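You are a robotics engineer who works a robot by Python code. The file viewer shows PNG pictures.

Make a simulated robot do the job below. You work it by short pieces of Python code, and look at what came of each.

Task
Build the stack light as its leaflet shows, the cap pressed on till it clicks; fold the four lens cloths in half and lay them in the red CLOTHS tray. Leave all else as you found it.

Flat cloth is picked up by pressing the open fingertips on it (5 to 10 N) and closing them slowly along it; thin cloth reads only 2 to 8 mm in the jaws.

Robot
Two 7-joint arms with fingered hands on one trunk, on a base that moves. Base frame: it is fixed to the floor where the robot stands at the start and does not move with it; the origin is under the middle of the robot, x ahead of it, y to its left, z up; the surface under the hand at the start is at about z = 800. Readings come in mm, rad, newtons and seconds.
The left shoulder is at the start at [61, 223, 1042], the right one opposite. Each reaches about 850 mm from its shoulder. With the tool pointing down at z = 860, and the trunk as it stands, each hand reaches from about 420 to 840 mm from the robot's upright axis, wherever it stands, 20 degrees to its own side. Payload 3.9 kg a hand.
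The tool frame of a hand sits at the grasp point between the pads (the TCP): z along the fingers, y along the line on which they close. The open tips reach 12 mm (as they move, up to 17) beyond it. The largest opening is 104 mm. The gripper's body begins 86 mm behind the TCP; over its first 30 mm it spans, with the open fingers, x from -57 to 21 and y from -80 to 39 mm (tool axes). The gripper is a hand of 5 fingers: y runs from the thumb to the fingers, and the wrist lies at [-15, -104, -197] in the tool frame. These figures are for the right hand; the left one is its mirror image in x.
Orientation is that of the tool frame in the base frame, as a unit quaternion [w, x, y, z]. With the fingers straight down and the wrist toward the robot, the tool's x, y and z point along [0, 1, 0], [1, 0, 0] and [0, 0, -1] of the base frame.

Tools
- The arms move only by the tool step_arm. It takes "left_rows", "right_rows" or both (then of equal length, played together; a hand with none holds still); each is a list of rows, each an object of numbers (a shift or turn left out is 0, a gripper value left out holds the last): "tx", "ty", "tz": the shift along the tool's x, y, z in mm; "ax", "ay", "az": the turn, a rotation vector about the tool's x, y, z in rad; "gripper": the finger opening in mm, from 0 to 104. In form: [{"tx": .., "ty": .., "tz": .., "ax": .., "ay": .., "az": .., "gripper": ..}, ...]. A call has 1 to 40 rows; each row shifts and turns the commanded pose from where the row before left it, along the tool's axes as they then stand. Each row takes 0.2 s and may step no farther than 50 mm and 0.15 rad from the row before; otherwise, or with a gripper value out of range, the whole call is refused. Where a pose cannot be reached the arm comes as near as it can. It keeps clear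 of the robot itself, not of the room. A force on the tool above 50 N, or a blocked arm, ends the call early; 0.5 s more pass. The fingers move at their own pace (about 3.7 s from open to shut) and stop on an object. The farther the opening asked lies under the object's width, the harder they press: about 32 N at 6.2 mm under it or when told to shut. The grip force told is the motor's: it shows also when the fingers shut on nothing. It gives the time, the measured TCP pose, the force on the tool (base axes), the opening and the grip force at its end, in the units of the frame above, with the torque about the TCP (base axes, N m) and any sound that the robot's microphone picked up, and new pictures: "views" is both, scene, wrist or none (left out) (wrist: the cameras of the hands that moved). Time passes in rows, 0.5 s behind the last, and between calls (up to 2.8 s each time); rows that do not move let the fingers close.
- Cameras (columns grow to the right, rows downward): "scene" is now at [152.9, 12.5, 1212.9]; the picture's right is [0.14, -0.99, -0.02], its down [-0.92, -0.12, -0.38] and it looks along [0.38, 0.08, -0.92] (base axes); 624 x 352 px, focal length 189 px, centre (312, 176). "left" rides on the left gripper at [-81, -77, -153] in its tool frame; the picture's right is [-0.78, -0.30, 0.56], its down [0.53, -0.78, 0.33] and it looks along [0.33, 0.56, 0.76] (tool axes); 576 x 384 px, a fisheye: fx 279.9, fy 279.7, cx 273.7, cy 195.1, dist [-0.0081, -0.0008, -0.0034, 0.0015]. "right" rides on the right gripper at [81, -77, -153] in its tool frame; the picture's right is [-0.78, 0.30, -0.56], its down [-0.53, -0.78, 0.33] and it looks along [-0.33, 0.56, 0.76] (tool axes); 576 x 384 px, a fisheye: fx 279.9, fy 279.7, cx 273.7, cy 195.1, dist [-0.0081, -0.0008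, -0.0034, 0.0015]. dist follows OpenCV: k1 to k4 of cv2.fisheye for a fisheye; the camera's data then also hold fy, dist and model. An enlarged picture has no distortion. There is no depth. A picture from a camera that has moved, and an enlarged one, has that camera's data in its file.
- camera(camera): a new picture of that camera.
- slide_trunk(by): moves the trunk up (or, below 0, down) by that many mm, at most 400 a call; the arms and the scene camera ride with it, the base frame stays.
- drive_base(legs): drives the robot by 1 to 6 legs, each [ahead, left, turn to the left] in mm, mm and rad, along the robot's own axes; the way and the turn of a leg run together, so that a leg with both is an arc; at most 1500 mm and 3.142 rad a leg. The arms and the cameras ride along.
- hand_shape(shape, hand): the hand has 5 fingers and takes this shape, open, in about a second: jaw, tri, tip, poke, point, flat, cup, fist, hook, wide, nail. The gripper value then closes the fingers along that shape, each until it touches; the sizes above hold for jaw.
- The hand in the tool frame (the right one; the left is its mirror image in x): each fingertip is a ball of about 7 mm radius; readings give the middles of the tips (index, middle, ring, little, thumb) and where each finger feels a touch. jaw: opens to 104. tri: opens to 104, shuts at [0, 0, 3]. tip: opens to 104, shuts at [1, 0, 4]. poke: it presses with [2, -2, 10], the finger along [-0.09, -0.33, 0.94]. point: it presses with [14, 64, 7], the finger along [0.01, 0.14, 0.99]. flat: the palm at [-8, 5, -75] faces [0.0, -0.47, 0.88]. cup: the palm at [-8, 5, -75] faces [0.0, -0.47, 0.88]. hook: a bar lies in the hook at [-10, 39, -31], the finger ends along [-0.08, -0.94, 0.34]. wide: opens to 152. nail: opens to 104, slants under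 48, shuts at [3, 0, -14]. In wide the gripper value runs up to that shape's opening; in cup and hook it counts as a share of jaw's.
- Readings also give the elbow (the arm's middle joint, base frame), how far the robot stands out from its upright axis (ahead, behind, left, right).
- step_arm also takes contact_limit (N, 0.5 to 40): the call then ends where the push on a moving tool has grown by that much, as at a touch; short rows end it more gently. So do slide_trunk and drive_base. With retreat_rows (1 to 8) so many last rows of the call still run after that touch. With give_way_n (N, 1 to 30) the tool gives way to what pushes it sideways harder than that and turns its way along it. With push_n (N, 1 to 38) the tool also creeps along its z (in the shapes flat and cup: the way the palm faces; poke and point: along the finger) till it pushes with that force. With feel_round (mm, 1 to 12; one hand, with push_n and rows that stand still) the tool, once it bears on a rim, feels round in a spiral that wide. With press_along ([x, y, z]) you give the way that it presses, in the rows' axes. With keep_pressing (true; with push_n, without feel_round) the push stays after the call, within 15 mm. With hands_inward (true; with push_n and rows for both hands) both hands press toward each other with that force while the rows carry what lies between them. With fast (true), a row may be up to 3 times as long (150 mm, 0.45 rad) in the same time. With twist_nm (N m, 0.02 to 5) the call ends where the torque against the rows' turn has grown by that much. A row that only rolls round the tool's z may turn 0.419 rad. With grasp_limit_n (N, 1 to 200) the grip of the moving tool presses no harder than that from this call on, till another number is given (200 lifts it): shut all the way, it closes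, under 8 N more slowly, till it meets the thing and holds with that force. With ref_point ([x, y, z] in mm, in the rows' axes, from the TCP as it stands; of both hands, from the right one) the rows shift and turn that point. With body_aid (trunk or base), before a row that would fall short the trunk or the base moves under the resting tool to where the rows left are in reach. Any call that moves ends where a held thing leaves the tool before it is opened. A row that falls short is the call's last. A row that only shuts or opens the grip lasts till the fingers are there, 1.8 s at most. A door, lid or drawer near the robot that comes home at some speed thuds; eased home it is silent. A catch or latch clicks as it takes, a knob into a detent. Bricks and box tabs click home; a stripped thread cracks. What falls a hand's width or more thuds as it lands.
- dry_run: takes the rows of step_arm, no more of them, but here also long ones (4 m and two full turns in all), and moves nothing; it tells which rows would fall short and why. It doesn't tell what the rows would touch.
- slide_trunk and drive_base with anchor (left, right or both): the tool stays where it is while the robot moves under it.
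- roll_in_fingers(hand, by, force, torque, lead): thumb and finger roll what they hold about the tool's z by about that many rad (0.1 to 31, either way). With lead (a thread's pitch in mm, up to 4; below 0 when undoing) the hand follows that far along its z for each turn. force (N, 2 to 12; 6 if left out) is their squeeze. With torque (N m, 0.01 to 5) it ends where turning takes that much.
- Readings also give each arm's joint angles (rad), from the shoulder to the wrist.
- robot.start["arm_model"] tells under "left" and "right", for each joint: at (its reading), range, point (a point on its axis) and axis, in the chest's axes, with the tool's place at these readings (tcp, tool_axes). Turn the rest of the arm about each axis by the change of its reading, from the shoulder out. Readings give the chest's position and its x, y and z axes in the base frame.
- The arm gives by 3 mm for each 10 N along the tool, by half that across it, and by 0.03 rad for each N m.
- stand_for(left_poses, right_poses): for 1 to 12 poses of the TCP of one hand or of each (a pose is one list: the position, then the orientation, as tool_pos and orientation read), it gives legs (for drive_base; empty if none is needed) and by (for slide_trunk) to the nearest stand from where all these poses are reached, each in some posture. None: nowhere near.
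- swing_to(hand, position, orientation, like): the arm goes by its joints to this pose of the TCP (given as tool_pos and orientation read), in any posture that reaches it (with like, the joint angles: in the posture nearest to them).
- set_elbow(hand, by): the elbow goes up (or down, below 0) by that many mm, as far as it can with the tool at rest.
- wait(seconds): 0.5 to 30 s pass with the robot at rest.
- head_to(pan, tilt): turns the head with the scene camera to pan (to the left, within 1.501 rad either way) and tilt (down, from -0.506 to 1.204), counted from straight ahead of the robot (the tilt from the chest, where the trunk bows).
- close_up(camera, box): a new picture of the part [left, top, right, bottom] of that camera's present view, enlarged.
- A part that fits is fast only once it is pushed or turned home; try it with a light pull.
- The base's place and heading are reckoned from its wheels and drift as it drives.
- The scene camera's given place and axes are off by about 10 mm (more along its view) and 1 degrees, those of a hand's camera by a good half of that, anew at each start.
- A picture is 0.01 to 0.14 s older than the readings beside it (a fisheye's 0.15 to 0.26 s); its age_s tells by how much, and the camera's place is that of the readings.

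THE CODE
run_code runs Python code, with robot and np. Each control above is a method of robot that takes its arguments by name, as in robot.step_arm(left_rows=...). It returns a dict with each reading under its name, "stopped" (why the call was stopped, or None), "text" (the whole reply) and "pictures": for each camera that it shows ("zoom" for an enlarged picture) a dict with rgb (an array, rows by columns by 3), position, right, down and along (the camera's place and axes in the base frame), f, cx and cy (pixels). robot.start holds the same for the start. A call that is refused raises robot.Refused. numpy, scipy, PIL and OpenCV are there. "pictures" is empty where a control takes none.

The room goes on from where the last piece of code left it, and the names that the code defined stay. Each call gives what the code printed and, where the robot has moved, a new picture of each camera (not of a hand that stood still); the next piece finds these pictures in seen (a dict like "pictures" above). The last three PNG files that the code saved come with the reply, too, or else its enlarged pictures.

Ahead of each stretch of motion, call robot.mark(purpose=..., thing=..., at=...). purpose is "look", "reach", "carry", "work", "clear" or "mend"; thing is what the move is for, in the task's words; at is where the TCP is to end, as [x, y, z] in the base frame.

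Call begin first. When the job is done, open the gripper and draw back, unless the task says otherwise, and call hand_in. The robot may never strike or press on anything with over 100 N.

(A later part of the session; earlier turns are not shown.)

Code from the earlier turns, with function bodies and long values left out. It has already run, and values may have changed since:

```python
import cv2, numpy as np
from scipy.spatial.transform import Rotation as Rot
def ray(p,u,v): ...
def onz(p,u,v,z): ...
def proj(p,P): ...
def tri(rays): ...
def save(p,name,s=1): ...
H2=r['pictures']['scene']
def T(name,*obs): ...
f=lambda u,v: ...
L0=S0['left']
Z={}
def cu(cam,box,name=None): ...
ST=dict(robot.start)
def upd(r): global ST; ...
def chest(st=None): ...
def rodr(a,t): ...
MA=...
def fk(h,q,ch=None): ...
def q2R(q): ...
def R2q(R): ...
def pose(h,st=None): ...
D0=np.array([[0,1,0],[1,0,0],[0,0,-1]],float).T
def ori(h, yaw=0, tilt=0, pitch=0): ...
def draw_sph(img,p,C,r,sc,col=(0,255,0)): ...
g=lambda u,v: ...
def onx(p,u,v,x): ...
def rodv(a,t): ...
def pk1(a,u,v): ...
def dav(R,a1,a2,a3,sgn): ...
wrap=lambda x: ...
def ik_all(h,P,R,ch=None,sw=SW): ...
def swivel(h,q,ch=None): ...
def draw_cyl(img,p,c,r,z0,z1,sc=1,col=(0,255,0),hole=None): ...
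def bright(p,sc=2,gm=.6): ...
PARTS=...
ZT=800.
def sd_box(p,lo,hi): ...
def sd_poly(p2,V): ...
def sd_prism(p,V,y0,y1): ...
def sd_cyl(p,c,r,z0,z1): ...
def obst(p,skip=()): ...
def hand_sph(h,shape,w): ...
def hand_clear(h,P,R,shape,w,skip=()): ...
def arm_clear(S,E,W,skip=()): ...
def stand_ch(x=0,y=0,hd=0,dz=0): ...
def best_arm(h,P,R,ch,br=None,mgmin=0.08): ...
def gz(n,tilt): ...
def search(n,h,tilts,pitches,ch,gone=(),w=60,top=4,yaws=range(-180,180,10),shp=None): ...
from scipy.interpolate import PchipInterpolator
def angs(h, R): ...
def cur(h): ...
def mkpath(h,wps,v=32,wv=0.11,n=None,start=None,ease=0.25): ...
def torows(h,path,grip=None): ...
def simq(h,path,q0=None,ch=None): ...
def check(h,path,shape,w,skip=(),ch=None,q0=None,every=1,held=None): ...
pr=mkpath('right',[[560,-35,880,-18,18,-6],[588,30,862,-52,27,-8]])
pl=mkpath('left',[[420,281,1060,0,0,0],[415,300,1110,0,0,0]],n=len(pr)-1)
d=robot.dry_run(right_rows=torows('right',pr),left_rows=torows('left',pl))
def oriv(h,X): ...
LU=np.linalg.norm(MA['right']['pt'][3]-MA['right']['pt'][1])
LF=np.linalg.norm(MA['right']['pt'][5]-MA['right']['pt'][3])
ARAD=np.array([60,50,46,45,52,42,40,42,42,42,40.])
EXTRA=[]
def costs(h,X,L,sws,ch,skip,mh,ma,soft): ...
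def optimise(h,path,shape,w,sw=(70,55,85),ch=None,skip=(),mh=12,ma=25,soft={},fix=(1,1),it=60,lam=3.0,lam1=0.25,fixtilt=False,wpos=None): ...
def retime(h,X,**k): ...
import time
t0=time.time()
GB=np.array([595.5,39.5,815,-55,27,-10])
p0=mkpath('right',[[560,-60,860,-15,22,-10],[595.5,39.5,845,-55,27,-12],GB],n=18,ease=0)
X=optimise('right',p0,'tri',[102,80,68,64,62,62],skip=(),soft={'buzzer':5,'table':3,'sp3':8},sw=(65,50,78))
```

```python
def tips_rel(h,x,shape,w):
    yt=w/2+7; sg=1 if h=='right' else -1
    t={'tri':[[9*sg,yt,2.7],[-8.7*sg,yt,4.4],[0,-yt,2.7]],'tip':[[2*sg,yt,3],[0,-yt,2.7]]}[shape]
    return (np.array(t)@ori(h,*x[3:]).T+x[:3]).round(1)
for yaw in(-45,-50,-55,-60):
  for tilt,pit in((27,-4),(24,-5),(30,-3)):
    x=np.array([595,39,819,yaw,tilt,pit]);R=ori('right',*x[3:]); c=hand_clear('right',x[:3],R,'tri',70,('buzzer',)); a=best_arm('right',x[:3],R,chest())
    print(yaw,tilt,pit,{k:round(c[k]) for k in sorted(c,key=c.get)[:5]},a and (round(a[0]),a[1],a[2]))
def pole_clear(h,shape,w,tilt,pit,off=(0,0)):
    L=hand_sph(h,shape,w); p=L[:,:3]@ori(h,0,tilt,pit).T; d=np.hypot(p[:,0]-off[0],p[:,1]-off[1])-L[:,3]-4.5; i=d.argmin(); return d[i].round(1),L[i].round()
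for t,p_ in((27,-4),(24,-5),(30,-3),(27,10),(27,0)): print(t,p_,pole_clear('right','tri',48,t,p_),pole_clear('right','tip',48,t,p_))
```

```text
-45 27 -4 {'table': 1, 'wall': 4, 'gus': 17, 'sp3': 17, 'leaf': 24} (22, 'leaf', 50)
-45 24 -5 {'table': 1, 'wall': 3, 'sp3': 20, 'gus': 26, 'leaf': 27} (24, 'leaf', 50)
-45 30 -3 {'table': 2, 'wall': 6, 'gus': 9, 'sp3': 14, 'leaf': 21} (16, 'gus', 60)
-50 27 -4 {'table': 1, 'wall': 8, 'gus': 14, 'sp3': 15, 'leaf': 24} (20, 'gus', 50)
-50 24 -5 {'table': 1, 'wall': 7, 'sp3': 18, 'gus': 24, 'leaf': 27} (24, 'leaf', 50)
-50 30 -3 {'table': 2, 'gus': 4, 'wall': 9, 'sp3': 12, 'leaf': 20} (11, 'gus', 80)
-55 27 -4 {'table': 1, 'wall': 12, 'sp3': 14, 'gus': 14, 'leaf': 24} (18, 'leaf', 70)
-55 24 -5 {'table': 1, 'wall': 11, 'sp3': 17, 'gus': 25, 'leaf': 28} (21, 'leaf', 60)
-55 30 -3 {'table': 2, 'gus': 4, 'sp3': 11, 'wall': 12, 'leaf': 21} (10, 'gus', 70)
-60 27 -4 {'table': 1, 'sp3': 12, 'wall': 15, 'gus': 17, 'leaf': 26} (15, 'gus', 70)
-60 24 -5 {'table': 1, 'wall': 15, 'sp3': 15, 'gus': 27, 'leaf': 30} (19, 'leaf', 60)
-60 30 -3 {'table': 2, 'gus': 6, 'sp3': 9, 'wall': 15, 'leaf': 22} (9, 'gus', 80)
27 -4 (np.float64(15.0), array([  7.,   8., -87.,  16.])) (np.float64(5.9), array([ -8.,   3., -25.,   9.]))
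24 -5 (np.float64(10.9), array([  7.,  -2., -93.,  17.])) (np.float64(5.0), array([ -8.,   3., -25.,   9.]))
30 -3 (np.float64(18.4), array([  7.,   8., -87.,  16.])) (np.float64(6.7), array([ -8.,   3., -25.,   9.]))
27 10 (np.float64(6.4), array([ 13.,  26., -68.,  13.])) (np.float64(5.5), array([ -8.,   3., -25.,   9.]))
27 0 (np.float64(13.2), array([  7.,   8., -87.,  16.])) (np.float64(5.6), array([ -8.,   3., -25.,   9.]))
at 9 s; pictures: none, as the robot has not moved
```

```python
for n,uv in (('green far corner',(625,305)),('green wall edge',(340,355)),('case front R',(300,452)),('case front L',(20,545)),('case back R',(330,385)),('yellow cyl',(140,555))):
    print(n,onz(H2,*g(*uv),800).round())
def ony(p,u,v,y):
    o,d=ray(p,u,v); return o+d*(y-o[1])/d[1]
for y in(700,800,900): print(y,'shelf2',ony(H2,*g(440,148),y).round(),ony(H2,*g(113,220),y).round(),'lid',ony(H2,*g(262,263),y).round(),ony(H2,*g(8,330),y).round())
GB=np.array([595,39,819.5,-56,24,-4]); PB=np.array([591,33,848,-52,24,-11])
p0=mkpath('right',[[560,-50,875,-15,12,-12],PB],n=14,ease=0)
X=optimise('right',p0,'tri',[102,84,74,72,72],soft={'buzzer':8},sw=(70,55,80))
pr=retime('right',X,v=22,wv=0.10)
gr=np.interp(np.linspace(0,1,len(pr)),[0,.6,1],[102,72,72])
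check('right',pr,'tri',gr,every=2)
print()
check('right',mkpath('right',[GB],start=PB,n=4,ease=0),'tri',72,q0=simq('right',pr)[-1])
print()
pl=mkpath('left',[[420,281,1055,0,3,2],[420,300,1112,0,20,8]],n=len(pr)-1)
check('left',pl,'jaw',104,every=2);
```

```text
green far corner [329. 839. 800.]
green wall edge [-351. 1064.  800.]
case front R [-351.  736.  800.]
case front L [-783.  763.  800.]
case back R [-345.  936.  800.]
yellow cyl [-542.  630.  800.]
700 shelf2 [  85.  700. 1203.] [-270.  700. 1210.] lid [-177.  700. 1127.] [-441.  700. 1130.]
800 shelf2 [  80.  800. 1194.] [-335.  800. 1202.] lid [-226.  800. 1105.] [-533.  800. 1109.]
900 shelf2 [  74.  900. 1185.] [-399.  900. 1194.] lid [-275.  900. 1084.] [-626.  900. 1088.]
0 [530, -59, 915, 0, 0, 0] leaf:8 shelf:37 | sw 79 arm leaf:27 leaf:27 shelf:3 | j6 0.33
2 [534, -57, 910, -3, 1, -3] leaf:21 shelf:40 | sw 79 arm leaf:28 leaf:28 shelf:8 | j6 0.32
4 [542, -50, 897, -9, 4, -8] leaf:26 wall:31 | sw 77 arm leaf:33 leaf:33 shelf:20 | j6 0.31
6 [551, -40, 882, -17, 8, -12] wall:22 leaf:33 | sw 75 arm leaf:40 leaf:40 shelf:36 | j6 0.30
8 [561, -27, 868, -26, 11, -16] wall:16 leaf:37 | sw 73 arm leaf:42 leaf:44 leaf:44 | j6 0.31
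10 [571, -11, 856, -34, 15, -17] wall:12 table:31 | sw 72 arm leaf:36 leaf:39 leaf:40 | j6 0.31
12 [581, 8, 850, -43, 19, -16] wall:9 table:24 | sw 72 arm leaf:25 leaf:26 leaf:25 | j6 0.30
14 [589, 25, 848, -49, 22, -13] wall:9 leaf:19 | sw 72 arm leaf:18 leaf:16 leaf:9 | j6 0.27
16 [591, 33, 848, -52, 24, -11] wall:10 leaf:15 | sw 73 arm leaf:13 leaf:9 leaf:-1 | j6 0.24

0 [591, 33, 848, -52, 24, -11] wall:10 leaf:15 | sw 73 arm leaf:13 leaf:9 leaf:-1 | j6 0.24
1 [592, 34, 841, -53, 24, -9] wall:11 buzzer:14 | sw 74 arm leaf:15 leaf:10 leaf:-1 | j6 0.24
2 [593, 36, 834, -54, 24, -8] wall:11 buzzer:13 | sw 74 arm leaf:18 leaf:13 leaf:2 | j6 0.23
3 [594, 38, 827, -55, 24, -6] table:8 buzzer:10 | sw 75 arm leaf:19 leaf:16 leaf:2 | j6 0.22
4 [595, 39, 820, -56, 24, -4] table:2 buzzer:5 | sw 76 arm gus:18 leaf:15 leaf:1 | j6 0.21

0 [420, 279, 1004, 0, 0, 0] leaf:-5 gus:16 | sw 71 arm pole:40 pole:40 pole:40 | j4 0.26
2 [420, 279, 1013, 0, 0, 0] leaf:0 gus:18 | sw 70 arm pole:40 pole:40 pole:40 | j4 0.28
4 [420, 280, 1033, 0, 1, 1] leaf:11 gus:25 | sw 68 arm pole:40 pole:40 pole:40 | j6 0.26
6 [420, 281, 1053, 0, 3, 2] leaf:22 gus:34 | sw 65 arm pole:40 pole:40 pole:40 | j6 0.25
8 [420, 283, 1070, 0, 5, 3] leaf:31 gus:44 | sw 63 arm pole:40 pole:40 pole:40 | j6 0.26
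10 [420, 287, 1086, 0, 9, 4] leaf:38 gus:54 | sw 60 arm pole:40 pole:40 pole:40 | j6 0.29
12 [420, 292, 1099, 0, 13, 6] leaf:45 gus:64 | sw 58 arm pole:40 pole:40 pole:40 | j6 0.35
14 [420, 297, 1109, 0, 18, 7] leaf:49 gus:71 | sw 57 arm pole:40 pole:40 pole:40 | j6 0.43
16 [420, 300, 1112, 0, 20, 8] leaf:51 gus:74 | sw 56 arm pole:40 pole:40 pole:40 | j6 0.47
at 9 s; pictures: none, as the robot has not moved
```

```python
LOG=[]
def brief(r,hs=('left','right')):
    print('t',r.get('clock'),'stopped:',r['stopped'],'| base',r['robot x, y, heading'],'chest',r['chest position'],r['chest axes'][0])
    for k in r:
        if 'sound' in k or 'heard' in k or 'touch' in k or 'mean' in k: print('  ',k,r[k])
    for h in hs:
        print('  ',h,cur(h).round(1).tolist(),'F',r[h+'_wrist_force'],'T',r[h+'_torque'],'w',r[h+'_grip_width'],'ff',r[h+'_finger_force'],'sw %.0f'%np.degrees(swivel(h,r[h+'_joint angles'])),'E',r[h+'_elbow'],'q',r[h+'_joint angles'])
def go(right=None,left=None,gr=None,gl=None,hold=0,verbose=False,**k):
    a={}
    if right is not None: a['right_rows']=torows('right',right,gr)
    if left is not None: a['left_rows']=torows('left',left,gl)
    n=max(len(v) for v in a.values())+hold
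    for v in a.values(): v+= [dict(tx=0)]*(n-len(v))
    r=upd(robot.step_arm(**a,**k)); LOG.append(r)
    if verbose: print(r['text'])
    else:
        brief(r,[x[:-5] for x in a])
        known=('clock','left_','right_','trunk travel','robot x','stands out','chest ','head pan')
        for ln in r['text'].split('\n'):
            if not ln.startswith(known): print('   >',ln)
    return r
robot.mark(purpose='reach',thing='buzzer (beige ring of the stack light)',at=[595,39,820])
r=upd(robot.head_to(pan=0.1,tilt=0.8)); H5=r['pictures']['scene']
PB=np.array([582,12,846,-45,20,-14])
p0=mkpath('right',[[555,-45,878,-17,9,-12],PB],n=12,ease=0)
X=optimise('right',p0,'tri',[102,84,74,72,72],soft={'buzzer':8},sw=(70,55,80))
pr=retime('right',X,v=20,wv=0.09); n=len(pr)-1
gr=np.interp(np.linspace(0,1,n),[0,.5,1],[95,72,72])
pl=mkpath('left',[[420,281,1055,0,3,2],[420,300,1112,0,20,8]],n=n)
check('right',pr,'tri',gr,every=3)
r=go(right=pr,left=pl,gr=gr,views='both')
V1=r['pictures']; ST1=dict(ST)
```

```text
0 [530, -59, 915, 0, 0, 0] leaf:7 shelf:37 | sw 79 arm leaf:27 leaf:27 shelf:3 | j6 0.33
3 [538, -53, 908, -5, 3, -4] leaf:23 wall:37 | sw 78 arm leaf:30 leaf:30 shelf:12 | j6 0.32
6 [553, -37, 891, -16, 8, -9] wall:23 leaf:27 | sw 76 arm leaf:34 leaf:34 shelf:30 | j6 0.30
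9 [566, -19, 873, -28, 12, -13] wall:14 leaf:28 | sw 74 arm leaf:30 leaf:35 leaf:35 | j6 0.30
12 [577, 1, 855, -39, 17, -14] wall:10 leaf:24 | sw 72 arm leaf:23 leaf:24 leaf:24 | j6 0.29
15 [582, 12, 846, -45, 20, -14] wall:11 leaf:22 | sw 72 arm leaf:21 leaf:19 leaf:17 | j6 0.28
t 14.9 stopped: None | base [-2.5, 0.2, 0.002] chest [23.5, 1.7, 1048.3] [0.9836, -0.0003, -0.1801]
   right [581.0, 10.6, 847.2, -44.8, 20.3, -13.8] F [0.0, 0.4, 0.0] T [-0.05, -0.02, 0.0] w 72.5 ff 0.1 sw 71 E [377.0, -284.0, 977.0] q [1.529, 0.246, -1.262, 1.588, 0.836, -1.737, 2.108]
   left [418.4, 298.8, 1113.1, 0.0, 20.0, 8.1] F [0.6, -0.2, -0.8] T [-0.04, 0.0, -0.02] w 103.7 ff 0.1 sw 55 E [147.0, 539.0, 1064.0] q [1.834, 1.344, -0.754, 2.049, 1.698, -1.557, 0.864]
   > left joints allow a turn about the tool's z of: [2.094, -2.443]
   > right joints allow a turn about the tool's z of: [1.396, -1.571]
at 15 s; pictures: scene, right, left
```

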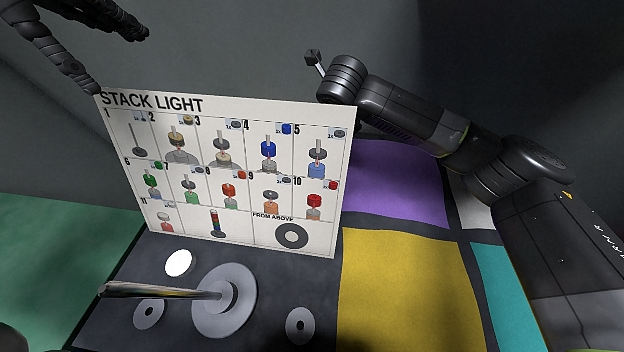

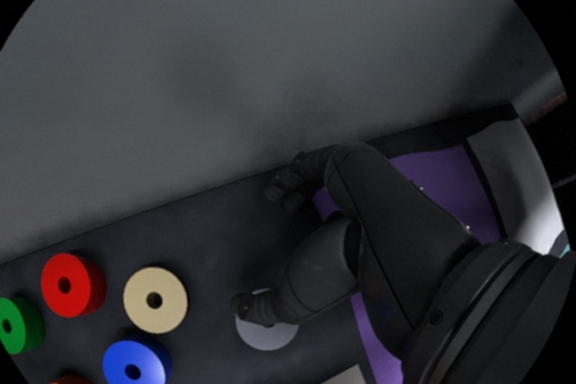

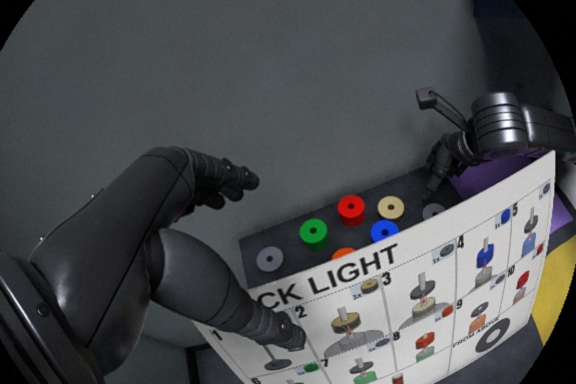

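```python
from scipy.ndimage import map_coordinates, gaussian_filter
from scipy.optimize import least_squares
def zoom_at(cam,P,rad,name=None,full=None):
    p=full or robot.camera(camera=cam)['pictures'][cam]
    H_,W_=p['rgb'].shape[:2]
    ring=np.array(P)+rad*np.array([[np.cos(t),np.sin(t),z] for t in np.linspace(0,6.28,12) for z in(-.5,.5)])
    uv=proj(p,ring); lo=uv.min(0);hi=uv.max(0)
    box=[max(0,lo[0]),max(0,lo[1]),min(W_,hi[0]+1),min(H_,hi[1]+1)]
    return cu(cam,box,name)
def edges(p,c,r,n=48,srch=8,nrm=None,sig=1.2,arc=None):
    "edge pixels near the projected circle (centre c, radius r)"
    im=gaussian_filter(p['rgb'].astype(float),(sig,sig,0)); t=np.linspace(0,2*np.pi,n,endpoint=False) if arc is None else np.radians(np.linspace(*arc,n))
    nrm=np.array([0,0,1.]) if nrm is None else np.array(nrm); u=np.cross([0,1,0],nrm);u/=np.linalg.norm(u);v=np.cross(nrm,u)
    C=lambda t,rr:proj(p,np.array(c)+rr*(np.outer(np.cos(t),u)+np.outer(np.sin(t),v)))
    a=C(t,r); tg=C(t+.01,r)-a; nn=np.stack([tg[:,1],-tg[:,0]],1); nn/=np.linalg.norm(nn,axis=1)[:,None]
    ss=np.arange(-srch,srch+.01,.25); out=[]
    for ai,ni in zip(a,nn):
        xy=ai+ss[:,None]*ni
        if xy.min()<2 or xy[:,0].max()>im.shape[1]-3 or xy[:,1].max()>im.shape[0]-3: continue
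        pr_=np.stack([map_coordinates(im[...,k],[xy[:,1],xy[:,0]],order=1) for k in range(3)],1)
        gd=np.linalg.norm(pr_[4:]-pr_[:-4],axis=1); i=gd.argmax()
        if 0<i<len(gd)-1 and gd[i]>2.0:
            wv=np.maximum(gd-.7*gd[i],0)*(np.abs(np.arange(len(gd))-i)<10); out.append(ai+((wv*ss[2:-2]).sum()/wv.sum())*ni)
    return np.array(out)
def rays(p,uv):
    uv=np.atleast_2d(np.array(uv,float)); xy=np.stack([(uv[:,0]-p['cx'])/p['f'],(uv[:,1]-p['cy'])/p.get('fy',p['f'])],1)
    if p.get('model')=='fisheye':
        xy=cv2.fisheye.undistortPoints(uv[None],np.array([[p['f'],0,p['cx']],[0,p['fy'],p['cy']],[0,0,1]]),np.array(p['dist'],float))[0]
    d=p['along']+xy[:,:1]*p['right']+xy[:,1:]*p['down']; return d/np.linalg.norm(d,axis=1)[:,None]
def circ_on(p,uv,z,c0,r=None):
    d=rays(p,uv); Q=p['position']+d*((z-p['position'][2])/d[:,2])[:,None]
    fn=lambda x:np.hypot(Q[:,0]-x[0],Q[:,1]-x[1])-(x[2] if r is None else r)
    o=least_squares(fn,[c0[0],c0[1],np.hypot(*(Q[:,:2]-c0[:2]).T).mean()],loss='cauchy',f_scale=.25); e=fn(o.x)
    return o.x,np.abs(e)<max(.5,3*np.median(np.abs(e))),np.median(np.abs(e))
def find_circle(p,c,r,srch_mm=(5,2,1),arc=None):
    c=np.array(c,float); pxmm=np.linalg.norm(proj(p,c+[1,0,0])-proj(p,c))*.5+np.linalg.norm(proj(p,c+[0,1,0])-proj(p,c))*.5
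    for sm in srch_mm:
        uv=edges(p,c,r,srch=max(3,sm*pxmm),arc=arc); x,ok,e=circ_on(p,uv,c[2],c); c[:2]=x[:2]; r=x[2]
    return c,r,uv[ok],e
def mark_pts(p,uvs,sc=1,gm=.6):
    img=bright(p,sc,gm)
    for uv in uvs:
        for u,v in uv: cv2.circle(img,(int(round((u+.5)*sc-.5)),int(round((v+.5)*sc-.5))),1,(255,0,255),-1)
    return img
def sheet(imgs,name,w=400,cols=3):
    ims=[cv2.resize(i,(w,int(w*i.shape[0]/i.shape[1])),interpolation=cv2.INTER_AREA) for i in imgs]; hh=max(i.shape[0] for i in ims)
    rows=-(-len(ims)//cols); S_=np.zeros((rows*hh,cols*w,3),np.uint8)
    for k,i in enumerate(ims): S_[k//cols*hh:k//cols*hh+i.shape[0],k%cols*w:(k%cols+1)*w]=i
    save(S_,name)
top=lambda n:np.array([PARTS[n][0],PARTS[n][1],ZT+PARTS[n][3]],float)
OBS=[]; imgs=[]
def observe(cam,n,p,hole=True,c=None,add=True):
    c,r,uv,e=find_circle(p,top(n) if c is None else c,PARTS[n][2]); uvs=[uv]
    if add: OBS.append((cam,n,'out',p,uv))
    txt=f'{cam} {n} {c.round(1)} r {r:.2f} n {len(uv)} e {e:.2f}'
    if hole:
        c2,r2,uv2,e2=find_circle(p,c,6.5,(2,1)); uvs.append(uv2); txt+=f' hole {c2[:2].round(1)} {r2:.2f} n {len(uv2)} e {e2:.2f}'
        if add: OBS.append((cam,n,'hole',p,uv2))
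    print(txt); return mark_pts(p,uvs)
for n in('buzzer','sp3'): imgs.append(observe('right',n,Z['r0a']))
for n in('red','green','blue','orange'): x_=observe('right',n,Z['r0b'])
imgs.append(x_)
for n in('buzzer','red','blue'): imgs.append(observe('right',n,zoom_at('right',top(n),40,full=V1['right'])))
for n in('buzzer','red','green','sp4'): imgs.append(observe('left',n,zoom_at('left',top(n),45,full=V1['left'])))
for n in('red','buzzer'): x_=observe('left',n,Z['l0a'])
imgs.append(x_)
sheet(imgs,'o1.png',320,4)
```

```text
right buzzer [597.5  39.8 825. ] r 24.44 n 48 e 0.03 hole [597.5  39.9] 6.47 n 48 e 0.01
right sp3 [525.5  29.8 810. ] r 25.32 n 48 e 0.03 hole [525.5  29.8] 6.47 n 48 e 0.01
right red [605.8 170.8 832. ] r 24.64 n 47 e 0.04 hole [605.7 170.7] 6.23 n 48 e 0.02
right green [589.6 252.4 832. ] r 24.59 n 48 e 0.04 hole [589.6 252.4] 6.32 n 48 e 0.03
right blue [528.8 141.2 832. ] r 24.61 n 48 e 0.03 hole [528.7 141.2] 6.31 n 48 e 0.01
right orange [509.9 222.8 832. ] r 24.62 n 37 e 0.04 hole [509.8 222.7] 6.40 n 48 e 0.03
Traceback (most recent call last):
  File "code20", line 54, in observe
    c,r,uv,e=find_circle(p,top(n) if c is None else c,PARTS[n][2]); uvs=[uv]
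             ~~~~~~~~~~~^^^^^^^^^^^^^^^^^^^^^^^^^^^^^^^^^^^^^^^^^^
  File "code20", line 39, in find_circle
    uv=edges(p,c,r,srch=max(3,sm*pxmm),arc=arc); x,ok,e=circ_on(p,uv,c[2],c); c[:2]=x[:2]; r=x[2]
                                                        ~~~~~~~^^^^^^^^^^^^^
  File "code20", line 32, in circ_on
    d=rays(p,uv); Q=p['position']+d*((z-p['position'][2])/d[:,2])[:,None]
  File "code20", line 27, in rays
    uv=np.atleast_2d(np.array(uv,float)); xy=np.stack([(uv[:,0]-p['cx'])/p['f'],(uv[:,1]-p['cy'])/p.get('fy',p['f'])],1)
                                                        ~~^^^^^
IndexError: index 0 is out of bounds for axis 1 with size 0
at 15 s; pictures: 031_zoom.png
```

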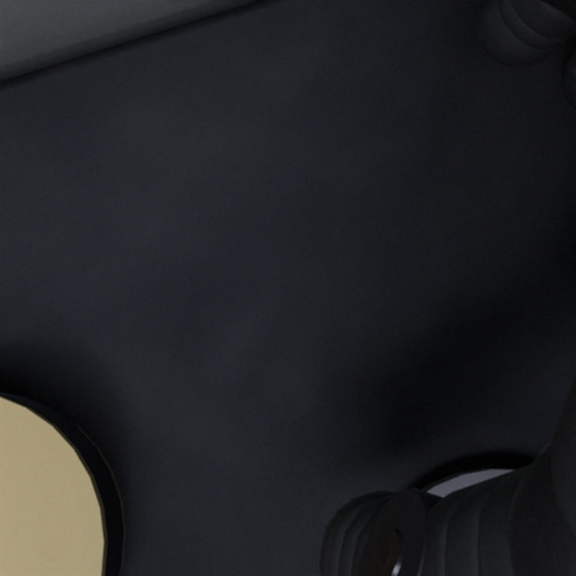

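```python
for n,uv,z in(('buzzer',(154,300),825),('red',(64,285),832),('blue',(133,372),832),('green',(7,326),832),('sp3',(267,318),810)):
    print('R',n,onz(V1['right'],*uv,z).round(1),proj(V1['right'],top(n)).round())
for n,uv,z in(('buzzer',(391,206),825),('red',(351,206),832),('blue',(385,231),832),('green',(313,231),832),('sp4',(270,258),810),('sp3',(434,213),810)):
    print('L',n,onz(V1['left'],*uv,z).round(1),proj(V1['left'],top(n)).round())
print({a:b for a,b in V1['right'].items() if a!='rgb'})
print(LOG[-1]['text'])
p=cu('left',[330,120,490,260],'l1a')
p=cu('right',[30,140,330,384],'r1a')
```

```text
R buzzer [578.3 105.4 825. ] [[227. 247.]]
R red [610.6 173.2 832. ] [[ 68. 290.]]
R blue [532.9 143.  832. ] [[138. 376.]]
R green [594.  254.6 832. ] [[ 10. 331.]]
R sp3 [532.5  32.  810. ] [[273. 325.]]
L buzzer [579.6 106.  825. ] [[415. 187.]]
L red [612.5 176.1 832. ] [[355. 207.]]
L blue [534.  144.4 832. ] [[388. 232.]]
L green [594.8 261.7 832. ] [[319. 231.]]
L sp4 [588.7 357.1 810. ] [[278. 258.]]
L sp3 [532.3  32.5 810. ] [[437. 215.]]
{'position': array([ 573.9,   50.7, 1032.2]), 'right': array([-0.4016, -0.8991,  0.174 ]), 'down': array([-0.8919,  0.3408, -0.2974]), 'along': array([ 0.2081, -0.2746, -0.9388]), 'f': 279.9, 'cx': 273.7, 'cy': 195.1, 'fy': 279.7, 'dist': array([-0.0081, -0.0008, -0.0034,  0.0015]), 'model': 'fisheye', 'age_s': 0.188}
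clock: 14.9
left_tool_pos: [418.4, 298.8, 1113.1]
left_orientation: [0.172, 0.703, 0.686, -0.073]
left_wrist_force: [0.6, -0.2, -0.8]
left_torque: [-0.04, 0.0, -0.02]
left_grip_width: 103.7
left_finger_force: 0.1
left_shape: jaw
left_fingertips: [[-6.6, 58.5, 2.5], [10.8, 59.4, 4.2], [27.1, 60.6, 0.2], [43.7, 56.5, -19.5], [-0.6, -58.8, 1.8]]
left_joint angles: [1.834, 1.344, -0.754, 2.049, 1.698, -1.557, 0.864]
left_elbow: [147.0, 539.0, 1064.0]
right_tool_pos: [581.0, 10.6, 847.2]
right_orientation: [-0.176, 0.91, 0.356, 0.116]
right_wrist_force: [0.0, 0.4, 0.0]
right_torque: [-0.05, -0.02, 0.0]
right_grip_width: 72.5
right_finger_force: 0.1
right_shape: tri
right_fingertips: [[9.1, 41.7, 3.8], [-9.1, 42.2, 2.5], [-25.3, -6.6, -55.0], [-36.8, -7.3, -61.7], [-0.5, -44.2, 3.7]]
right_joint angles: [1.529, 0.246, -1.262, 1.588, 0.836, -1.737, 2.108]
right_elbow: [377.0, -284.0, 977.0]
left joints allow a turn about the tool's z of: [2.094, -2.443]
right joints allow a turn about the tool's z of: [1.396, -1.571]
trunk travel left (down, up): [-167.0, 224.0]
robot x, y, heading: [-2.5, 0.2, 0.002]
stands out: [630.0, 430.0, 610.0, 350.0]
chest position: [23.5, 1.7, 1048.3]
chest axes: [[0.9836, -0.0003, -0.1801], [0.0, 1.0, -0.0016], [0.1801, 0.0016, 0.9836]]
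head pan, tilt: [0.098, 0.798]
at 15 s; pictures: 032_zoom.png, 033_zoom.png
```

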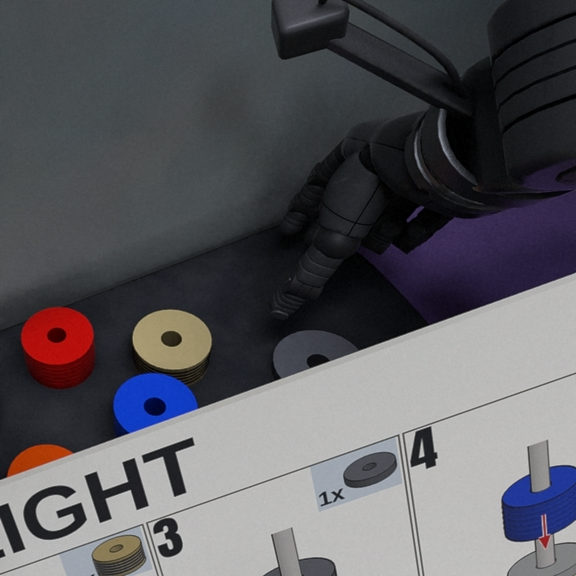

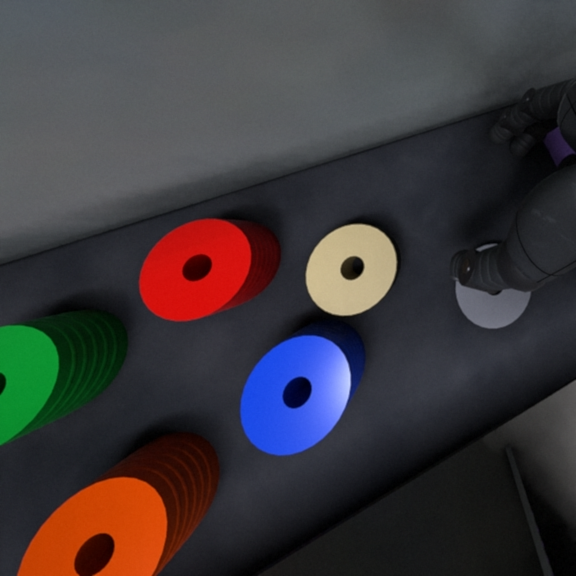

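```python
OBS=[(c_,('buzzer0' if n=='buzzer' else n),k,p,uv) for c_,n,k,p,uv in OBS]
PARTS['buzzer'][:2]=[576,104]
imgs=[]
for n,c_ in(('buzzer',(578,105,825)),('red',(610.6,173,832)),('blue',(533,143,832))): imgs.append(observe('right',n,zoom_at('right',c_,36,full=V1['right']),c=c_))
for n,c_ in(('buzzer',(579.6,106,825)),('red',(612.5,176,832)),('green',(594.8,261.7,832)),('sp4',(588.7,357,810))): imgs.append(observe('left',n,zoom_at('left',c_,45,full=V1['left']),c=c_))
x_=observe('left','red',Z['l0a'],c=onz(Z['l0a'],187,341,832))
x_=observe('left','buzzer',Z['l0a'],c=onz(Z['l0a'],447,184,825)); OBS[-2:]=[(c_,'buzzer0',k,p,uv) for c_,n,k,p,uv in OBS[-2:]]
imgs.append(x_)
sheet(imgs,'o1.png',320,4)
```

```text
right buzzer [577.8 105.3 825. ] r 24.54 n 48 e 0.02 hole [577.8 105.3] 6.54 n 48 e 0.01
right red [610.4 172.9 832. ] r 24.65 n 48 e 0.03 hole [610.4 172.9] 6.54 n 48 e 0.02
right blue [532.9 143.2 832. ] r 24.66 n 48 e 0.02 hole [532.9 143.2] 6.57 n 48 e 0.01
left buzzer [577.1 107.4 825. ] r 25.32 n 48 e 0.07 hole [577.1 107.4] 6.78 n 48 e 0.02
left red [611.7 176.2 832. ] r 25.45 n 48 e 0.06 hole [611.6 176.2] 6.81 n 48 e 0.02
left green [595.1 260.9 832. ] r 25.45 n 48 e 0.06 hole [595.  260.9] 6.81 n 48 e 0.02
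left sp4 [587.  357.9 810. ] r 26.35 n 48 e 0.06 hole [587.  357.9] 6.78 n 48 e 0.02
left red [613.2 174.4 832. ] r 25.82 n 39 e 0.04 hole [613.1 174.4] 6.76 n 48 e 0.02
left buzzer [603.6  38.3 825. ] r 25.58 n 33 e 0.04 hole [603.4  38.3] 6.77 n 48 e 0.02
at 15 s; pictures: o1.png
```

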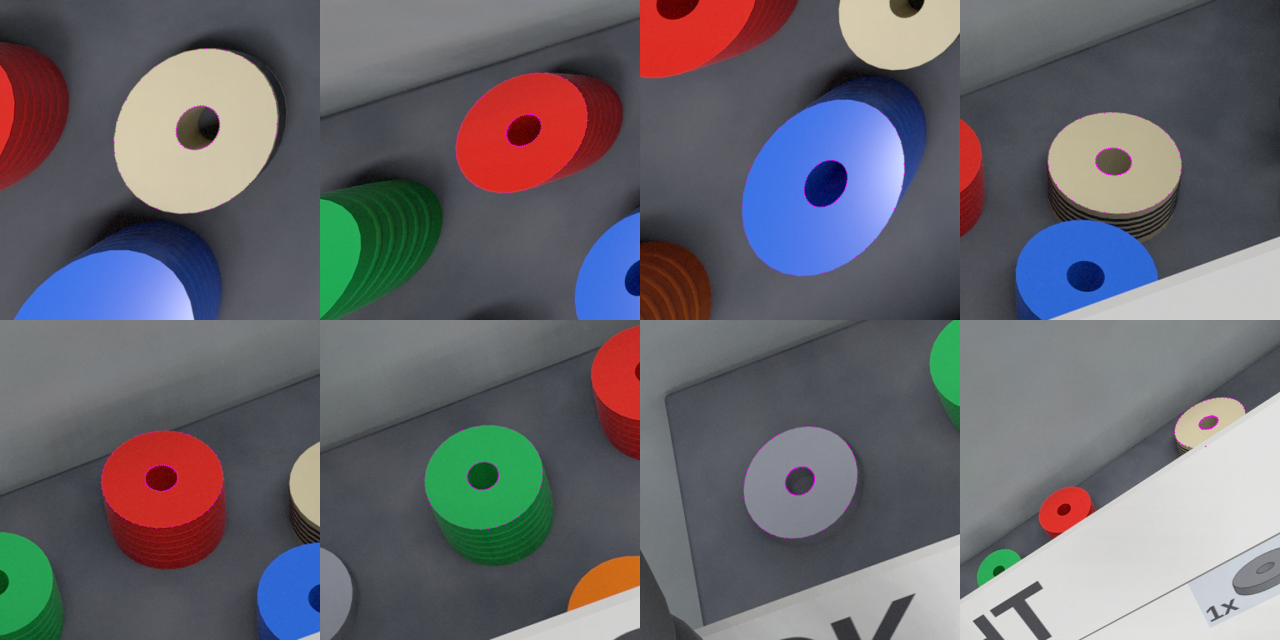

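```python
sc_=V1['scene']
pa=cu('scene',[175,252,275,345],'s5base')
pb=cu('scene',[85,270,145,310],'s5top')
pc=cu('scene',[125,240,205,335],'s5cap')
pd=cu('scene',[270,300,335,350],'s5sp2')
sheet([bright(x,1,.8) for x in(pa,pb,pc,pd)],'o1.png',624,2)
```

```text
at 15 s; pictures: o1.png
```

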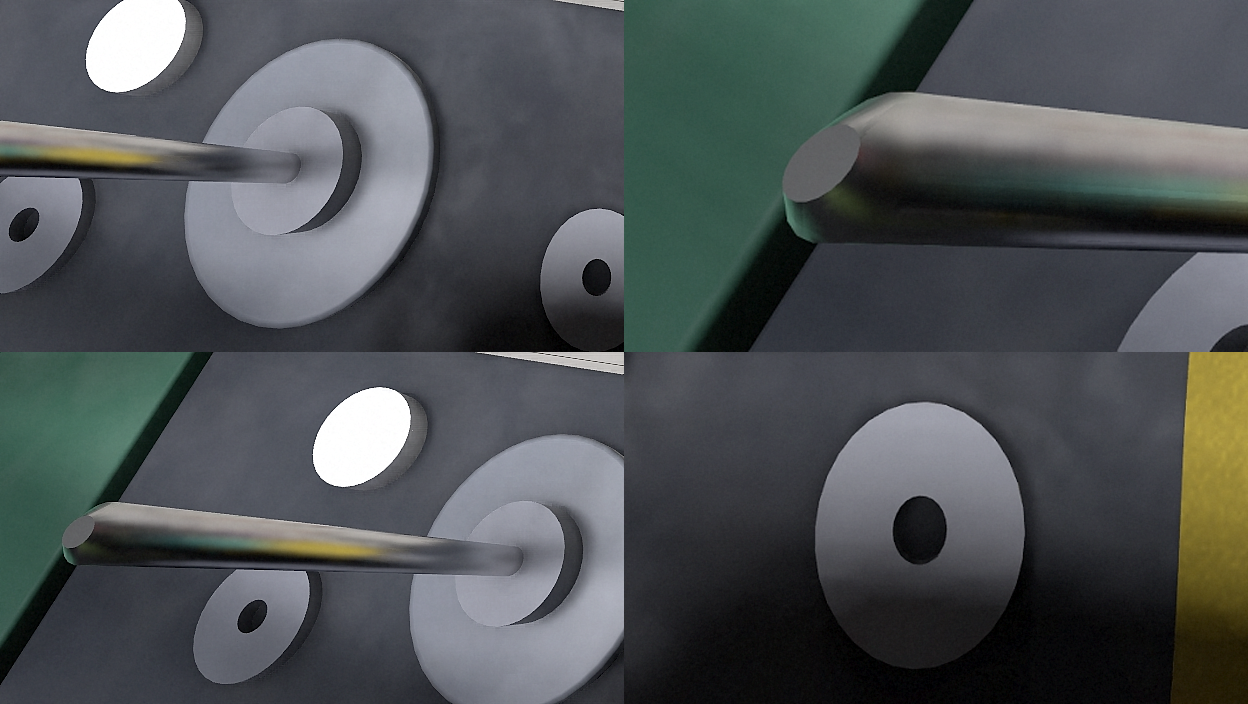

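```python
imgs=[]
imgs.append(observe('scene','sp2',pd,c=onz(pd,295,178,810)))
PARTS['cap'][2]=24; imgs.append(observe('scene','cap',pc,hole=False,c=onz(pc,362,85,816)))
imgs.append(observe('scene','sp1',pc,c=onz(pc,252,265,810)))
c_,r_,uv,e=find_circle(pa,onz(pa,288,170,832),24,(3,1)); print('boss',c_,r_,e); OBS.append(('scene','boss','out',pa,uv)); u1=uv; cb=c_
c2,r_,uv,e=find_circle(pa,onz(pa,313,183,808),58,(4,1)); print('disc',c2,r_,e); imgs.append(mark_pts(pa,[u1,uv]))
o,d=ray(pb,197,163); t=((cb[:2]-o[:2])@d[:2])/(d[:2]@d[:2]); pt=o+t*d; print('pole top',pt)
c3,r_,uv,e=find_circle(pb,pt,3,(1,.5)); print('top',c3,r_,e); imgs.append(mark_pts(pb,[uv])); OBS.append(('scene','ptop','out',pb,uv))
# pole width
for p_,pts in((pb,((400,106),(400,246))),(pa,((280,152),(280,181)))):
    print([ (lambda o,d: np.cross(d[:2]/np.linalg.norm(d[:2]),cb[:2]-o[:2]))(*ray(p_,*uv_)) for uv_ in pts])
sheet(imgs,'o1.png',420,3)
```

```text
scene sp2 [134.6  35.2 810. ] r 25.88 n 48 e 0.04 hole [134.6  35.1] 6.69 n 48 e 0.01
scene cap [210.6 294.1 816. ] r 25.04 n 48 e 0.04
scene sp1 [127.6 312.  810. ] r 25.96 n 38 e 0.04 hole [127.6 312. ] 6.65 n 48 e 0.02
boss [162.33208868 183.91416764 832.        ] 25.398358881632607 0.045004565887026615
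disc [162.30519091 182.3432096  808.        ] 59.86302317220309 0.09012432692965433
pole top [ 162.08618978  183.90433504 1052.55116501]
top [ 162.16067321  183.96609655 1052.55116501] 3.0875525115780995 0.03309223483380164
[array(5.79123305), array(-6.15592696)]
[array(5.78556039), array(-5.28154086)]
at 15 s; pictures: o1.png
```

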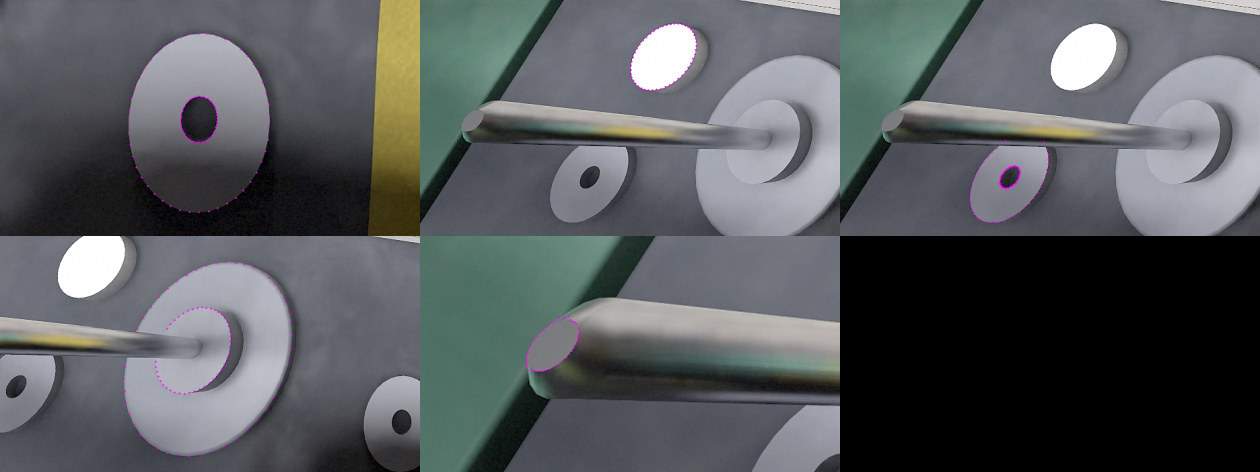

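```python
CAL={c:np.zeros(7) for c in('scene','left','right')}
def fixcam(cam,p,x=None,dp=None):
    x=CAL[cam] if x is None else x
    A=np.stack([p['right'],p['down'],p['along']],1); A=Rot.from_matrix(A).as_matrix()
    pos=p['position']+A@x[:3]; B=A@Rot.from_rotvec(np.radians(x[3:6])).as_matrix()
    if dp is not None: pos=pos+dp[:3]; B=Rot.from_rotvec(np.radians(dp[3:6])).as_matrix()@B
    q=dict(p); q.update(position=pos,right=B[:,0],down=B[:,1],along=B[:,2],f=p['f']*(1+x[6]/100))
    if 'fy' in p: q['fy']=p['fy']*(1+x[6]/100)
    return q
def shotkey(cam,p): return (cam,)+tuple((np.array(p['position'])/6).round().astype(int))
def BA(obs,pts=(),zprior={},verbose=True,fsig=0.3):
    shots=[]
    def sid(cam,p):
        for i,(c,pos,al) in enumerate(shots):
            if c==cam and np.linalg.norm(pos-p['position'])<2 and al@p['along']>.9998: return i
        shots.append((cam,np.array(p['position']),np.array(p['along'])/np.linalg.norm(p['along']))); return len(shots)-1
    ob=[(c,n,k,p,uv[::max(1,len(uv)//16)],sid(c,p)) for c,n,k,p,uv in obs]; pt=[(c,n,p,uv,sid(c,p)) for c,n,p,uv in pts]
    names=sorted({o[1] for o in ob}|{o[1] for o in pt}); cams=['scene','left','right']
    cls=lambda n,k:'hole' if k=='hole' else('sp' if n.startswith('sp') else 'lens' if n[:3] in('red','gre','blu','ora','buz') else n.rstrip('0123456789'))
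    rn=sorted({cls(o[1],o[2]) for o in ob}); X0={}; R0_={}
    for c,n,k,p,uv,_ in ob:
        z=ZINIT(n); d=rays(p,uv); Q=p['position']+d*((z-p['position'][2])/d[:,2])[:,None]; x,_,_=circ_on(p,uv,z,Q.mean(0)); X0[n]=[x[0],x[1],z]; R0_[cls(n,k)]=abs(x[2])
    for n in names:
        if n not in X0: X0[n]=tri([ray(p,*uv) for c,m,p,uv,_ in pt if m==n])[0]
    x0=np.r_[np.concatenate([CAL[c] for c in cams]),np.zeros(6*len(shots)),np.concatenate([X0[n] for n in names]),[R0_[k] for k in rn]]
    a=21; b=a+6*len(shots); e=b+3*len(names)
    def fn(x):
        res=[]; C={c:x[7*i:7*i+7] for i,c in enumerate(cams)}; P={n:x[b+3*i:b+3*i+3] for i,n in enumerate(names)}
        for c,n,k,p,uv,si in ob:
            q=fixcam(c,p,C[c],x[a+6*si:a+6*si+6]); d=rays(q,uv); Q=q['position']+d*((P[n][2]-q['position'][2])/d[:,2])[:,None]
            res.append((np.hypot(*(Q[:,:2]-P[n][:2]).T)-x[e+rn.index(cls(n,k))])/(.25 if k=='out' else .5))
        for c,n,p,uv,si in pt:
            o,d=ray(fixcam(c,p,C[c],x[a+6*si:a+6*si+6]),*uv); res.append(np.cross(P[n]-o,d)/.7)
        for c in cams: res.append(C[c]/(np.array([6,6,10,.7,.7,.7,fsig]) if c=='scene' else np.array([3.5,3.5,6,.4,.4,.4,fsig])))
        res.append(x[a:b]/np.tile([.6,.6,.6,.12,.12,.12],len(shots)))
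        for n,(z,sg) in zprior.items():
            if n in P: res.append([(P[n][2]-z)/sg])
        for grp in(('red','green','blue','orange'),('sp1','sp2','sp3','sp4'),('buzzer','buzzer0')):
            gz_=[P[n][2] for n in names if n in grp]
            if len(gz_)>1: res.append(np.diff(gz_)/.3)
        return np.concatenate(res)
    o=least_squares(fn,x0,loss='soft_l1',max_nfev=25); x=o.x
    sd=np.sqrt(np.diag(np.linalg.pinv(o.jac.T@o.jac)))
    out={n:x[b+3*i:b+3*i+3] for i,n in enumerate(names)}
    if verbose:
        print('cost',o.cost,len(o.fun))
        for i,c in enumerate(cams): print(c,x[7*i:7*i+7].round(2),sd[7*i:7*i+7].round(2))
        for i,n in enumerate(names): print(n,out[n].round(1),sd[b+3*i:b+3*i+3].round(1))
        print(dict(zip(rn,x[e:].round(2))))
    return {c:x[7*i:7*i+7] for i,c in enumerate(cams)},out
ZINIT=lambda n:{'buz':825,'sp1':810,'sp2':810,'sp3':810,'sp4':810,'cap':816,'bos':832,'pto':1052}.get(n[:3],832)
cal,PP=BA([o for o in OBS if o[0]!='scene'],zprior={'sp3':(810,5)})
```

```text
cost 17.98081324922496 547
scene [0. 0. 0. 0. 0. 0. 0.] [ 6.   6.  10.   0.7  0.7  0.7  0.3]
left [ 4.29 -2.39  4.66 -0.17  0.3  -0.09 -0.03] [2.46 1.8  3.6  0.22 0.2  0.22 0.28]
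right [ 5.66 -0.44 -5.29 -0.05  0.01 -0.01 -0.01] [1.85 1.33 3.01 0.18 0.17 0.22 0.27]
blue [529.1 140.7 835.3] [2.  1.4 2.9]
buzzer [574.6 102.6 826.8] [2.  1.3 2.9]
buzzer0 [599.9  37.7 826.7] [1.9 1.2 2.9]
green [591.3 254.2 834.9] [2.3 1.7 2.9]
orange [510.  223.9 835. ] [2.2 1.7 2.9]
red [607.6 170.9 835. ] [2.1 1.5 2.9]
sp3 [526.3  27.5 811. ] [2.  1.3 3.4]
sp4 [584.5 349.8 811. ] [2.9 2.2 3.4]
{'hole': np.float64(6.59), 'lens': np.float64(25.02), 'sp': np.float64(25.97)}
at 15 s; pictures: none, as the robot has not moved
```

```python
CAL.update(left=cal['left'],right=cal['right'])
ZT=801.
for n in('blue','buzzer','green','orange','red','sp3','sp4'): PARTS[n]=[*PP[n][:2],26 if n[:2]=='sp' else 25,PP[n][2]-ZT]
PARTS['sp1']=[127,310,26,10];PARTS['sp2']=[134.5,35,26,10];PARTS['cap']=[210,293,25,16]; POLE=np.array([162,183,1053.])
a_=fixcam('right',Z['r1a']); print([onz(a_,*uv,ZT).round(1) for uv in((0,264),(250,184),(490,108))])
a_=fixcam('right',Z['r0c']); print('gusset end',onz(a_,310,125,804).round(), onz(fixcam('right',Z['r1a']),510,448,804).round(), 'foot',onz(a_,430,153,804).round())
l1=fixcam('left',V1['left'])
T('leafTR',(l1,(555,150)),(sc_,(356,104))); T('leafTL',(fixcam('left',L0),(0,0)),(sc_,(91,86))) if False else None
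T('leafBR',(l1,(524,344)),(sc_,(335,260)))
def gz(n,tilt):
    hh=PARTS[n][3]; return ZT+(17.5 if hh>20 else 10)
for x in search('buzzer','right',(24,28),(0,5,-4),chest(),w=66,yaws=range(-70,50,5),top=14): print(x[1:])
```

```text
[array([657.3, 280.8, 801. ]), array([654.3, 154. , 801. ]), array([649.3, -24.3, 801. ])]
gusset end [438.  54. 804.] [437.  55. 804.] foot [447. -29. 804.]
leafTR [ 403.  -25. 1066.] [0.8 0.8]
leafBR [236. -14. 794.] [15.5 15.5]
(5, 24, 5, 9, 'wall', 37, 'leaf', 60)
(5, 28, 5, 8, 'wall', 44, 'leaf', 60)
(10, 24, 5, 7, 'wall', 45, 'leaf', 60)
(10, 28, 5, 7, 'wall', 53, 'leaf', 70)
(30, 24, 5, 7, 'wall', 83, 'leaf', 70)
(15, 24, 5, 7, 'wall', 54, 'table', 60)
(5, 24, 0, 6, 'wall', 43, 'leaf', 60)
(25, 24, 5, 6, 'wall', 73, 'leaf', 70)
(20, 24, 5, 6, 'wall', 63, 'leaf', 70)
(5, 28, 0, 6, 'wall', 49, 'leaf', 60)
(15, 28, 5, 6, 'wall', 63, 'leaf', 70)
(0, 24, 5, 6, 'blue', 31, 'gus', 60)
(0, 24, 0, 5, 'blue', 36, 'leaf', 60)
(20, 28, 5, 5, 'wall', 73, 'leaf', 70)
at 15 s; pictures: none, as the robot has not moved
```

```python
_obst0=obst
def obst(p,skip=()):
    o=_obst0(p,skip)
    if 'wall' in o: o['wall']=649+0.026*p[...,1]-p[...,0]
    return o
bx,by=PARTS['buzzer'][:2]
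def grasp_tcp(h,c,z,yaw,tilt,pit,shape='tri'):
    "TCP so that the part's axis lies in the middle of the grip"
    R=ori(h,yaw,tilt,pit); off=R@np.array([0,0,3.2]); return np.array([c[0]-off[0],c[1]-off[1],z,yaw,tilt,pit])
for yaw in(5,10,15,20,25,30):
  for tilt,pit in((25,3),):
    x=grasp_tcp('right',(bx,by),819,yaw,tilt,pit);R=ori('right',*x[3:]); c=hand_clear('right',x[:3],R,'tri',66,('buzzer',)); a=best_arm('right',x[:3],R,chest())
    print(yaw,tilt,pit,{k:round(c[k]) for k in sorted(c,key=c.get)[:5]},a and (round(a[0]),a[1],a[2]),pole_clear('right','tri',50,tilt,pit)[0])
GB=grasp_tcp('right',(bx,by),819,17,25,3); PB=GB+[-2,-3,30,0,0,0]
print(tips_rel('right',GB,'tri',50))
p0=mkpath('right',[PB],n=14,ease=0)
X=optimise('right',p0,'tri',[72,70,68],soft={'buzzer':8,'blue':8},sw=(70,55,80))
pr=retime('right',X,v=18,wv=0.10)
check('right',pr,'tri',68,every=2)
print()
check('right',mkpath('right',[GB],start=PB,n=4,ease=0),'tri',66,q0=simq('right',pr)[-1]);
```

```text
5 25 3 {'table': 6, 'blue': 10, 'wall': 13, 'sp3': 24, 'red': 25} (41, 'leaf', 60) 9.7
10 25 3 {'table': 6, 'wall': 12, 'blue': 14, 'red': 22, 'sp3': 28} (49, 'leaf', 60) 9.7
15 25 3 {'table': 6, 'wall': 11, 'blue': 17, 'red': 18, 'sp3': 27} (57, 'leaf', 70) 9.7
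20 25 3 {'table': 6, 'wall': 10, 'red': 15, 'blue': 21, 'sp3': 25} (67, 'leaf', 70) 9.7
25 25 3 {'table': 6, 'wall': 10, 'red': 12, 'sp3': 22, 'blue': 24} (77, 'leaf', 70) 9.7
30 25 3 {'table': 6, 'wall': 9, 'red': 10, 'sp3': 20, 'blue': 27} (83, 'wall', 70) 9.7
[[602.6 119.5 822. ]
 [607.6 105.  813. ]
 [544.1  93.  814.9]]
0 [581, 11, 847, -45, 20, -14] wall:15 leaf:19 | sw 71 arm leaf:19 leaf:18 leaf:15 | j6 0.28
2 [580, 15, 845, -41, 20, -14] wall:13 table:20 | sw 71 arm leaf:22 leaf:21 leaf:18 | j6 0.31
4 [577, 25, 842, -33, 20, -15] wall:11 table:17 | sw 71 arm leaf:26 leaf:25 leaf:22 | j6 0.39
6 [572, 39, 840, -23, 20, -13] wall:12 table:16 | sw 72 arm leaf:27 leaf:26 leaf:22 | j6 0.47
8 [570, 53, 840, -13, 21, -11] wall:12 table:18 | sw 72 arm leaf:28 leaf:26 leaf:22 | j6 0.57
10 [570, 67, 842, -3, 22, -7] wall:13 buzzer:17 | sw 72 arm leaf:30 leaf:28 leaf:24 | j2 0.68
12 [571, 81, 845, 6, 23, -3] wall:13 buzzer:14 | sw 72 arm leaf:35 leaf:34 leaf:29 | j2 0.69
14 [572, 93, 848, 14, 24, 1] wall:12 buzzer:14 | sw 72 arm table:33 leaf:42 leaf:37 | j2 0.69
16 [573, 98, 849, 17, 25, 3] wall:12 buzzer:15 | sw 72 arm table:32 leaf:46 leaf:42 | j2 0.70

0 [573, 98, 849, 17, 25, 3] wall:12 buzzer:15 | sw 72 arm table:32 leaf:46 leaf:42 | j2 0.70
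1 [573, 99, 842, 17, 25, 3] buzzer:10 wall:12 | sw 72 arm table:29 leaf:50 leaf:45 | j2 0.69
2 [574, 100, 834, 17, 25, 3] buzzer:8 wall:11 | sw 72 arm table:25 leaf:54 leaf:49 | j2 0.69
3 [574, 101, 826, 17, 25, 3] buzzer:8 wall:11 | sw 71 arm table:22 leaf:57 leaf:53 | j2 0.69
4 [575, 101, 819, 17, 25, 3] buzzer:4 table:6 | sw 71 arm table:19 leaf:61 leaf:57 | j2 0.69
at 15 s; pictures: none, as the robot has not moved
```

```python
robot.mark(purpose='reach',thing='buzzer (beige ring of the stack light)',at=[575,101,819])
r=go(right=pr,gr=68,views='both'); V2=r['pictures']
print(r['right_fingertips'])
p=fixcam('right',zoom_at('right',top('buzzer'),50,full=V2['right']))
c_,r_,uv,e=find_circle(p,top('buzzer'),25,(3,1)); print(c_,r_,e)
img=mark_pts(p,[uv],2); P,R=pose('right')
for t in ST['right_fingertips']: draw_sph(img,p,P+R@t,7,2,(255,0,0))
save(img,'o1.png')
p=cu('left',[330,120,490,260],'l2a')
```

```text
t 18.6 stopped: None | base [-2.5, 0.2, 0.002] chest [24.0, 1.8, 1047.6] [0.9834, -0.0003, -0.1812]
   right [573.2, 98.5, 849.7, 17.0, 25.2, 2.8] F [-0.1, 0.1, 0.1] T [-0.01, -0.01, 0.0] w 69.2 ff 0.1 sw 72 E [370.0, -302.0, 963.0] q [1.487, 0.3, -1.286, 1.578, 0.958, -1.037, 1.124]
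   > right joints allow a turn about the tool's z of: [1.92, -1.92]
[[8.7, 41.0, 3.9], [-9.3, 41.1, 4.2], [-25.3, -6.6, -55.0], [-37.4, -8.0, -62.1], [0.1, -41.8, 2.9]]
[573.94962479 101.9563339  826.75418387] 25.04085027946876 0.0252002521710466
at 19 s; pictures: scene, right, o1.png
```

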